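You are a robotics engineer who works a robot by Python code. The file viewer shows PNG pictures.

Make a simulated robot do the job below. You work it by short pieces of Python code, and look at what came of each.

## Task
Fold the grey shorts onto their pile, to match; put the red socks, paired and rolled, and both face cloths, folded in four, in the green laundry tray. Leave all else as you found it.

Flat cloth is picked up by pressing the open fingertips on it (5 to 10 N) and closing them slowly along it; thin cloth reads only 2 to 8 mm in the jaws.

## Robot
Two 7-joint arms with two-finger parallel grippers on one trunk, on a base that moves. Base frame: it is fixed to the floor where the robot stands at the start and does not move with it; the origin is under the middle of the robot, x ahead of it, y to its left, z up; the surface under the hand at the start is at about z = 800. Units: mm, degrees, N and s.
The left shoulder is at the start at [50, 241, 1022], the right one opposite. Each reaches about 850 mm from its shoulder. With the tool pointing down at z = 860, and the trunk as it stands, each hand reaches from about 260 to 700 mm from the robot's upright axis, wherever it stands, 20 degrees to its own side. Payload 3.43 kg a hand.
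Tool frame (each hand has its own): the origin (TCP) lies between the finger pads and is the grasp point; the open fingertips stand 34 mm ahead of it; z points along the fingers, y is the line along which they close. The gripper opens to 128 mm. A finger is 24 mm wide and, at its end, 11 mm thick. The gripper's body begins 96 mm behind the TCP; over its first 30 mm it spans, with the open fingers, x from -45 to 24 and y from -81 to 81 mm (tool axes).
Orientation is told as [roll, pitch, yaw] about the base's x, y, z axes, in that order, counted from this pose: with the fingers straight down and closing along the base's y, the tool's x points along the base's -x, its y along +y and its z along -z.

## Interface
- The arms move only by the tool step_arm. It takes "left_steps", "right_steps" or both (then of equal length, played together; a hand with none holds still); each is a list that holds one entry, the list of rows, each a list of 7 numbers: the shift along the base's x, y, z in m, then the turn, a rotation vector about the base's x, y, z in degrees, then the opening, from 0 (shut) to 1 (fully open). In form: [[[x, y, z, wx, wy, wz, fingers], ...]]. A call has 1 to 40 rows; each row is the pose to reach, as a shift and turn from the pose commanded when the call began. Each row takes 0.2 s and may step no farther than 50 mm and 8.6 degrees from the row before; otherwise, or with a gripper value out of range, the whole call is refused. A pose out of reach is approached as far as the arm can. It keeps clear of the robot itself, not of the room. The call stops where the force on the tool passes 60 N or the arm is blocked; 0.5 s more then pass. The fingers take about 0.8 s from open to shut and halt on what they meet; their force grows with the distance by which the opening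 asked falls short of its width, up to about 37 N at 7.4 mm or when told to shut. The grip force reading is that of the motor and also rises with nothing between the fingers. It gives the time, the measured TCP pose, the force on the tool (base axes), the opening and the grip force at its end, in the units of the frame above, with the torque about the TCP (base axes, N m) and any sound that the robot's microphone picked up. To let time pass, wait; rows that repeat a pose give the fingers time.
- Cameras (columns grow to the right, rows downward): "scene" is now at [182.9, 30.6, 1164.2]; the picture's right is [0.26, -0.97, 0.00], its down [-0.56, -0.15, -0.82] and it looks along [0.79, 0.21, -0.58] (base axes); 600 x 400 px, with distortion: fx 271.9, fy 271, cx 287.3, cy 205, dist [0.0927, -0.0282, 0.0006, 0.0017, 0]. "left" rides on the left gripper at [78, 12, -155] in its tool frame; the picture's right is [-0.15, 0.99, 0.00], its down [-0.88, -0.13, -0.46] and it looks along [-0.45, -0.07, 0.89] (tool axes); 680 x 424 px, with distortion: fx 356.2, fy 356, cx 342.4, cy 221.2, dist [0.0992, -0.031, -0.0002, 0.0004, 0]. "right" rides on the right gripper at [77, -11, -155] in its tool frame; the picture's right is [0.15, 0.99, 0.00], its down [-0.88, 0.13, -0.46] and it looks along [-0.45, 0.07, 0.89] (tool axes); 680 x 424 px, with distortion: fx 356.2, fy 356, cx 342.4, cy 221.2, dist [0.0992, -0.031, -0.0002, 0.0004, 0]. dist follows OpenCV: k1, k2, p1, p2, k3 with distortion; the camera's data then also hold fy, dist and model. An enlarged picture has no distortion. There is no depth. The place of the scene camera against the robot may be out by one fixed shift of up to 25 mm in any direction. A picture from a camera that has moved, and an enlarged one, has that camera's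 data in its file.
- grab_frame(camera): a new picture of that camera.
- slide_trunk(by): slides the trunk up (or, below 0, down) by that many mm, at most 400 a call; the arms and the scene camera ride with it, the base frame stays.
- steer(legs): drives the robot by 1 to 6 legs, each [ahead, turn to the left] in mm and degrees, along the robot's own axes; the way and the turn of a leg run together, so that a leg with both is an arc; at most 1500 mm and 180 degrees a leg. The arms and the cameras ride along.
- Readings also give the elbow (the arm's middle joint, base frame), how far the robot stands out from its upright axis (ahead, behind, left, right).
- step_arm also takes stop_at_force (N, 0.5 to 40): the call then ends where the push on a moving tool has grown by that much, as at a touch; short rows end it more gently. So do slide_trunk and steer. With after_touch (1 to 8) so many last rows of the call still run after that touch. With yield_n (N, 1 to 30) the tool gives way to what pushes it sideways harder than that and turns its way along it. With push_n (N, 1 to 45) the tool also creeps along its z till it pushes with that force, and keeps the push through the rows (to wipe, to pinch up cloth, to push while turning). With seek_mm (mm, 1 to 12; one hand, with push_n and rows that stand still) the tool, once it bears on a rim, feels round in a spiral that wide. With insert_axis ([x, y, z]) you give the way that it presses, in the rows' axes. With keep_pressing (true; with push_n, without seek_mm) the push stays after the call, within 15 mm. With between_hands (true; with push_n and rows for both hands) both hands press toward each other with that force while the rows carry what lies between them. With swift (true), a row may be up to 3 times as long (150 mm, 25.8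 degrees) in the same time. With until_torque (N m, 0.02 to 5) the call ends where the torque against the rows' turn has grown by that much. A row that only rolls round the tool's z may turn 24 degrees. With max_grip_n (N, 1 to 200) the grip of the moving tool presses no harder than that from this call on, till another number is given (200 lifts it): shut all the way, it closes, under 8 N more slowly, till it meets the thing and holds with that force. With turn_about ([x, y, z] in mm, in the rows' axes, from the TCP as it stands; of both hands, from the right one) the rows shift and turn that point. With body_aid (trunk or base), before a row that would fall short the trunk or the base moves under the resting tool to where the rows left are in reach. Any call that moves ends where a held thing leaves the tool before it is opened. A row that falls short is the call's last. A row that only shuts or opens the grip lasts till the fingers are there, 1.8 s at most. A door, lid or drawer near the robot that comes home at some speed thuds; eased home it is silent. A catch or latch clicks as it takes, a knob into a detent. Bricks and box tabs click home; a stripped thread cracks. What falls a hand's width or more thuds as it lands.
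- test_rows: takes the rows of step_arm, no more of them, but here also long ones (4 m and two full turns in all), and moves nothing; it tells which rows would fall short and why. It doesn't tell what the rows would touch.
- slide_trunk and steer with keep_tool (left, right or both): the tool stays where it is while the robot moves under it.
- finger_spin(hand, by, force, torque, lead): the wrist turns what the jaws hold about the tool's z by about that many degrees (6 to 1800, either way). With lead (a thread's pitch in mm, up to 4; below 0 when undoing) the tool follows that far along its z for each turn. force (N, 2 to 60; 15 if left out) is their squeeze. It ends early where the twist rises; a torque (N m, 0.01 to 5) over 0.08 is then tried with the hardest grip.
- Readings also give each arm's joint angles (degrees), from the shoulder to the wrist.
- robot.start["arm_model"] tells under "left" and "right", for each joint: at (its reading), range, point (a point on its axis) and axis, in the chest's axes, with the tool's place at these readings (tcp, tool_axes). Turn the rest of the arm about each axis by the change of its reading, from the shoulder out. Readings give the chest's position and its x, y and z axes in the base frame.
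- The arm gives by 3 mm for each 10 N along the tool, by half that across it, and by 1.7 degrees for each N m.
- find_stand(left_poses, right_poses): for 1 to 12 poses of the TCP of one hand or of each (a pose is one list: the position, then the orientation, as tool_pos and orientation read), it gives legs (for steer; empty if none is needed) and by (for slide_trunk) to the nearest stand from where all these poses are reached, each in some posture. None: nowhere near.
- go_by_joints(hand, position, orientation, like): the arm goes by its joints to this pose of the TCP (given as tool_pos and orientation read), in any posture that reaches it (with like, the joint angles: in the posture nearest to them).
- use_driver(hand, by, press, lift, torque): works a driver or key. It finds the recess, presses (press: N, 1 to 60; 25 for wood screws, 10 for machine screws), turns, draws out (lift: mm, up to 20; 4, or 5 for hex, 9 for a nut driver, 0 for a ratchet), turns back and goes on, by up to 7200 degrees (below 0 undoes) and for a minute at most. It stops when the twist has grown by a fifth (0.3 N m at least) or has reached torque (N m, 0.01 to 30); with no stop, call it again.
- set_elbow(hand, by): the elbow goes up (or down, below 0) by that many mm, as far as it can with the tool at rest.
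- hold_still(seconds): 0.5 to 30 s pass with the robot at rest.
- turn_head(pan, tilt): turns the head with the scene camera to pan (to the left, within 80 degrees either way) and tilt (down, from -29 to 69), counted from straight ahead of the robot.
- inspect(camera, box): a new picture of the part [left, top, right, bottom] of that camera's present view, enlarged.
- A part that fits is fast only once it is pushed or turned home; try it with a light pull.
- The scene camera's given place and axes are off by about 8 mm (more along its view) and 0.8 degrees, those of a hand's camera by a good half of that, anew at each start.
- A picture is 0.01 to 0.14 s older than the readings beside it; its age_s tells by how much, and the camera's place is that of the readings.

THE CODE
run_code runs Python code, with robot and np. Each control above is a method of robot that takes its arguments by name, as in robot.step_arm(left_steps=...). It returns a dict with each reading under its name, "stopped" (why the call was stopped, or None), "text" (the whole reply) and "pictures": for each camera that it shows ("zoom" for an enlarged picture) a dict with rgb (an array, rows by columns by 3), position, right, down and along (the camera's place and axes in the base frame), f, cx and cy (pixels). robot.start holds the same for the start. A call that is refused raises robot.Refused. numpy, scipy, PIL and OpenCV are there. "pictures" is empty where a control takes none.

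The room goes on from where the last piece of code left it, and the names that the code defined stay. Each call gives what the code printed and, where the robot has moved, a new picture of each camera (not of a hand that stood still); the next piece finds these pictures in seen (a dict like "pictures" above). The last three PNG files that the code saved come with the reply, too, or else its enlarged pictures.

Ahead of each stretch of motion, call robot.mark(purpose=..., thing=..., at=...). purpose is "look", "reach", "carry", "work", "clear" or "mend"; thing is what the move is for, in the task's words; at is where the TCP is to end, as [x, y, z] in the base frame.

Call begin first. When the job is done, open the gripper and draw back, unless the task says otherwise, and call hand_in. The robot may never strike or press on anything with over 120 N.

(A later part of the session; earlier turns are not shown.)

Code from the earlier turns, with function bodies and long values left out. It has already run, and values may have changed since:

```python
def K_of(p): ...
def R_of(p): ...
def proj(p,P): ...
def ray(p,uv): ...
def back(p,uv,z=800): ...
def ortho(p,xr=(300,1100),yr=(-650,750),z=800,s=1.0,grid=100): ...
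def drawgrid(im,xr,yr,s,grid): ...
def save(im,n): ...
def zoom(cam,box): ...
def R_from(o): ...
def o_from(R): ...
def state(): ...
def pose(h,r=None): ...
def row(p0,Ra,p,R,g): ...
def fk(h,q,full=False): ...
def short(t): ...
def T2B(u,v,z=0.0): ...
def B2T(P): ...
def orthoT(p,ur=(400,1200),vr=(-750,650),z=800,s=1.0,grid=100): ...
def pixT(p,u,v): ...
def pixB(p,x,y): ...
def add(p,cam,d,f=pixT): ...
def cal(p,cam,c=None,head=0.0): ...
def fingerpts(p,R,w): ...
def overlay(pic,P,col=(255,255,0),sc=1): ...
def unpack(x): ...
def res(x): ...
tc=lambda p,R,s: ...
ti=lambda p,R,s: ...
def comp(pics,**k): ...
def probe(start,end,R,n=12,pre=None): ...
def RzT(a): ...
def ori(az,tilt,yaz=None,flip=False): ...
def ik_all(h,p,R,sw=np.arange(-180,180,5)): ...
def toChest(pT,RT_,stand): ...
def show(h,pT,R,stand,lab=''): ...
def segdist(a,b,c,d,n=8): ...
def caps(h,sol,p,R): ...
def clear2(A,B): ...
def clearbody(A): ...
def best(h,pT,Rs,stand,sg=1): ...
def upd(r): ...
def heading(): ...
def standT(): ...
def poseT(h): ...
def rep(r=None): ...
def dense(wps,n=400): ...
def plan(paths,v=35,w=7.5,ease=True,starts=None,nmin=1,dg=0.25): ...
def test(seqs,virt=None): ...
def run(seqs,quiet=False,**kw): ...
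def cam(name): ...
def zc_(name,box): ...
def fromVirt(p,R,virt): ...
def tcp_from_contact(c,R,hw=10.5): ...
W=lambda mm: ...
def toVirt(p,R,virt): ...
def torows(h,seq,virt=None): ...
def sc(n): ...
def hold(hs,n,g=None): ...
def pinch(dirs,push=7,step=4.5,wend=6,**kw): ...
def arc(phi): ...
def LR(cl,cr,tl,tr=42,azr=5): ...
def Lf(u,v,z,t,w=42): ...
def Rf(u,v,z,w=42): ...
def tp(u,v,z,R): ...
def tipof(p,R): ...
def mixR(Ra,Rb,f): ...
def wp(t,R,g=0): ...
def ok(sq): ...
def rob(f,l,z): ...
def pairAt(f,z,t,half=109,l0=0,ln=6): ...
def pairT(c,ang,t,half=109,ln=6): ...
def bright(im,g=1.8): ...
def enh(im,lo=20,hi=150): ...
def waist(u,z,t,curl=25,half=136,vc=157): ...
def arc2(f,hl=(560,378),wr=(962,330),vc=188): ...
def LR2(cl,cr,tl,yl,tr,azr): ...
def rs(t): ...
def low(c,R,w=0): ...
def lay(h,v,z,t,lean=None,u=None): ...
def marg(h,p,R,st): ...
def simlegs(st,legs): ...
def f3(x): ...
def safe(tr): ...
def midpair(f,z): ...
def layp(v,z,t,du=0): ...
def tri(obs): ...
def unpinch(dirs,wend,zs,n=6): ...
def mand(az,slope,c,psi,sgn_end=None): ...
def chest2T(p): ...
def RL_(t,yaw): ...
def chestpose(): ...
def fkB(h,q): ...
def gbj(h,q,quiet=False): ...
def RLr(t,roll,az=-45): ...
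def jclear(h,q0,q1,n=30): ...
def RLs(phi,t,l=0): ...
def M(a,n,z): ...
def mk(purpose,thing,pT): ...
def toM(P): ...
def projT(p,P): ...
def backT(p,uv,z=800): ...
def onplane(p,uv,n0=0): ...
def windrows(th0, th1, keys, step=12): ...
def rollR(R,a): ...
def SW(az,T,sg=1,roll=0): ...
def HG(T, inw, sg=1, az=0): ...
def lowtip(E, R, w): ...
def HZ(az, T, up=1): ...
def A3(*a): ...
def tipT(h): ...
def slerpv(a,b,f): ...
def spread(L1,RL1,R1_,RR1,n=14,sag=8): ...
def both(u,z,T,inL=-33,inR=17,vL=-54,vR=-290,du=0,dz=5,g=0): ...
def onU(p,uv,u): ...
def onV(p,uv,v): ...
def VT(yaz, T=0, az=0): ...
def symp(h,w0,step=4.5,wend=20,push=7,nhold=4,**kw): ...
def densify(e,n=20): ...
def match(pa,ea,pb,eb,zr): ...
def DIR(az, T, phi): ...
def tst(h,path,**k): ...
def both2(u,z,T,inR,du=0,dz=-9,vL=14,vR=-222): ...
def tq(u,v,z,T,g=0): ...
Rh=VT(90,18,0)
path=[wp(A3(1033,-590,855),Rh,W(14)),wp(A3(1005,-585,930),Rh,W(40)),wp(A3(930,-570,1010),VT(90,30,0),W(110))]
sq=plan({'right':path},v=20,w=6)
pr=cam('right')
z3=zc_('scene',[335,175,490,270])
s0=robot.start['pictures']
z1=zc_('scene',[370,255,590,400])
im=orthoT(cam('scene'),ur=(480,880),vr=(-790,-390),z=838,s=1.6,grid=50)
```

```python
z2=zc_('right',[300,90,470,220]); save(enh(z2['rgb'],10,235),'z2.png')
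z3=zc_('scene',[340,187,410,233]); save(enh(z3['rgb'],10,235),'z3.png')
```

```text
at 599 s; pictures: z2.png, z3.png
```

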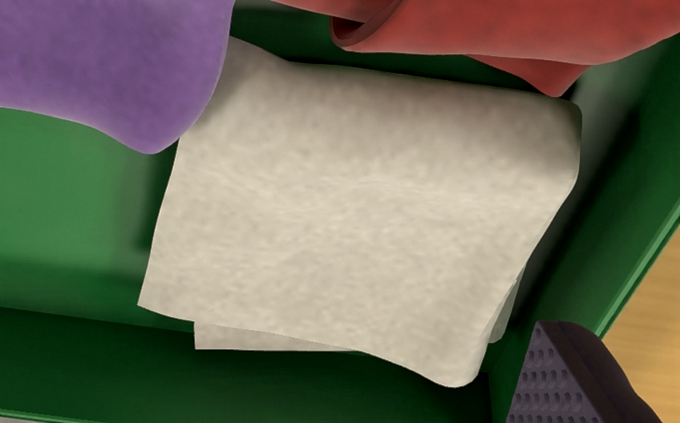

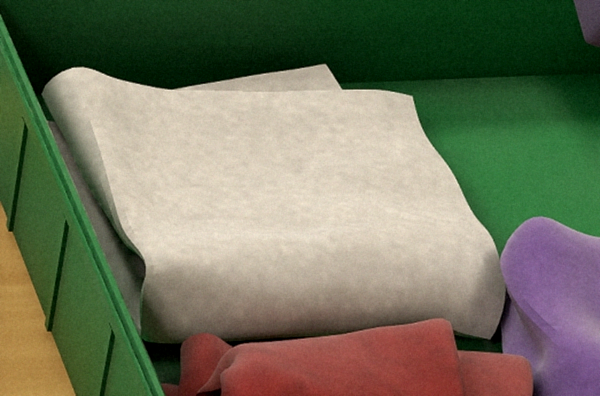

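```python
T1,e=tri([(z2,(138,304)),(z3,(412,96))]); print('top',T1,e)
L1,e=tri([(z2,(195,349)),(z3,(325,65))]); print('lower',L1,e)
print('dist',np.linalg.norm(np.array(T1)-np.array(L1)))
print('fold1 end',tri([(z2,(455,387)),(z3,(75,68))]))
print('floor',[np.round(backT(z2,uv,804)) for uv in [(0,307),(130,322)]])
for az in (0,-12):
  for T in (38,44):
    R=DIR(az,T,180); show('right',*wp(A3(1145,-568,820),R)[:2],standT(),'%d %d'%(az,T))
```

```text
top [1156.3 -580.6  823.2] [0.4, 0.4]
lower [1181.1 -553.4  823.6] [0.8, 0.8]
dist 36.810867960427125
fold1 end (array([1164. , -442.5,  838.6]), [1.0, 1.0])
floor [array([1196., -642.,  804.]), array([1195., -583.,  804.])]
0 38 right sw 10 150 best 140 [  73.   63. -126.   20.  -28.   30.  158.] m 14 elb [ 195. -510.  -56.]
0 38 right sw -30 140 best -30 [ 54.  46.  59.  20. -10. -50. -32.] m 18 elb [ 220. -477. -110.]
0 44 right sw 0 150 best 140 [  79.   69. -132.   35.  -29.   16.  160.] m 12 elb [ 170. -525.  -37.]
0 44 right sw -30 140 best -30 [ 47.  39.  65.  35.  -3. -51. -38.] m 33 elb [ 223. -450. -151.]
-12 38 right sw -30 20 best -30 [ 53.  40.  59.  29. 160.  50. 154.] m 4 elb [ 238. -453. -128.]
-12 38 right sw -30 150 best -30 [ 53.  40.  59.  29. -20. -50. -26.] m 27 elb [ 238. -453. -128.]
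-12 44 right sw 60 140 best 130 [  78.   69. -122.   41.  -89.   20. -152.] m 20 elb [ 171. -525.  -37.]
-12 44 right sw -30 140 best -30 [ 47.  34.  63.  41. -15. -48. -31.] m 39 elb [ 238. -428. -163.]
at 599 s; pictures: none, as the robot has not moved
```

```python
pL,RL=poseT('left')
pe=wp(A3(830,-500,1070),VT(90,25,0),1.0)
sq=plan({'right':[pe],'left':[(pL,RL,1.0)]},v=24,w=6,dg=0.12); assert ok(sq)
mk('clear','green laundry tray',pe[0])
r=run(sq)
z1=zc_('scene',[330,175,490,275]); save(enh(z1['rgb'],10,220),'z1.png')
```

```text
t=600.7 stand=[ 235.2 -219.5   38.5  169.3]
  left tcp [421.8 332.5 985. ] tip [445.5 332.6 960.6] tilt 44 az 0 yaz -137 F [-0.9 -1.1  0.6] w 127.5 gf 0.1 q [112, 86, -120, 115, -82, 39, -71]
  right tcp [ 815.3 -500.8 1100.6] tip [ 830.  -500.8 1069.9] tilt 26 az -0 yaz 90 F [-0.4  0.4 -0.8] w 127.0 gf 0.0 q [85, 119, -62, 122, 88, -90, 41]
  TEXT: ["left joints allow a turn about the tool's z of: [100.0, -240.0]", "right joints allow a turn about the tool's z of: [130.0, -210.0]"]
at 601 s; pictures: scene, right, left, z1.png
```

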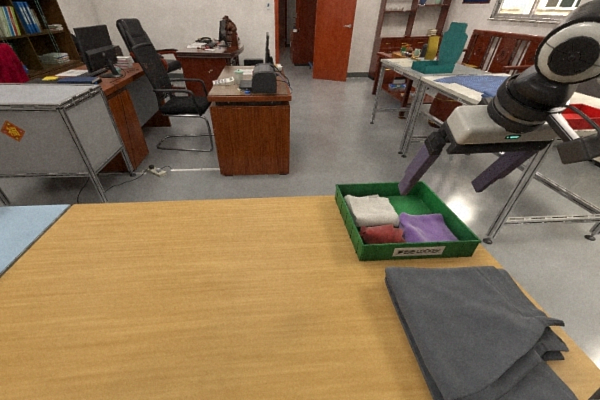

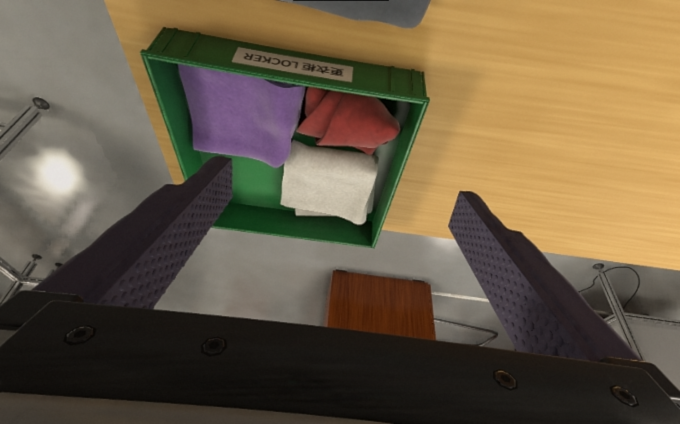

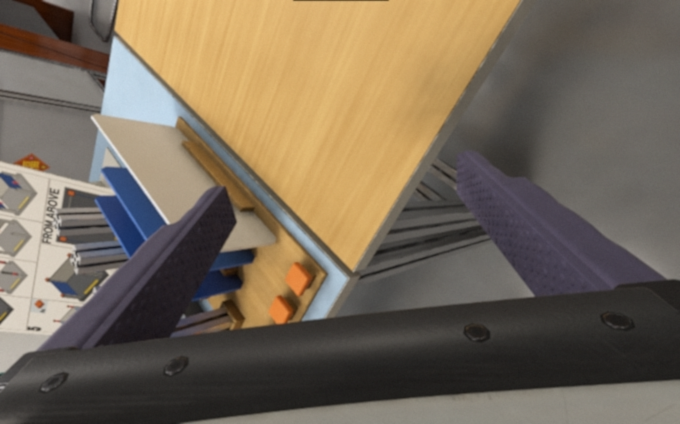

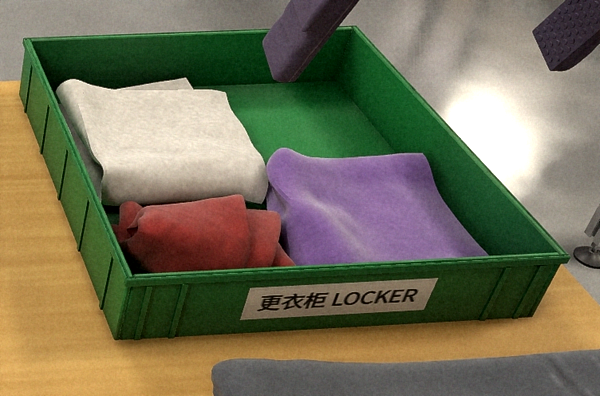

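Request:
hand_in()

```text
Handed in.
```

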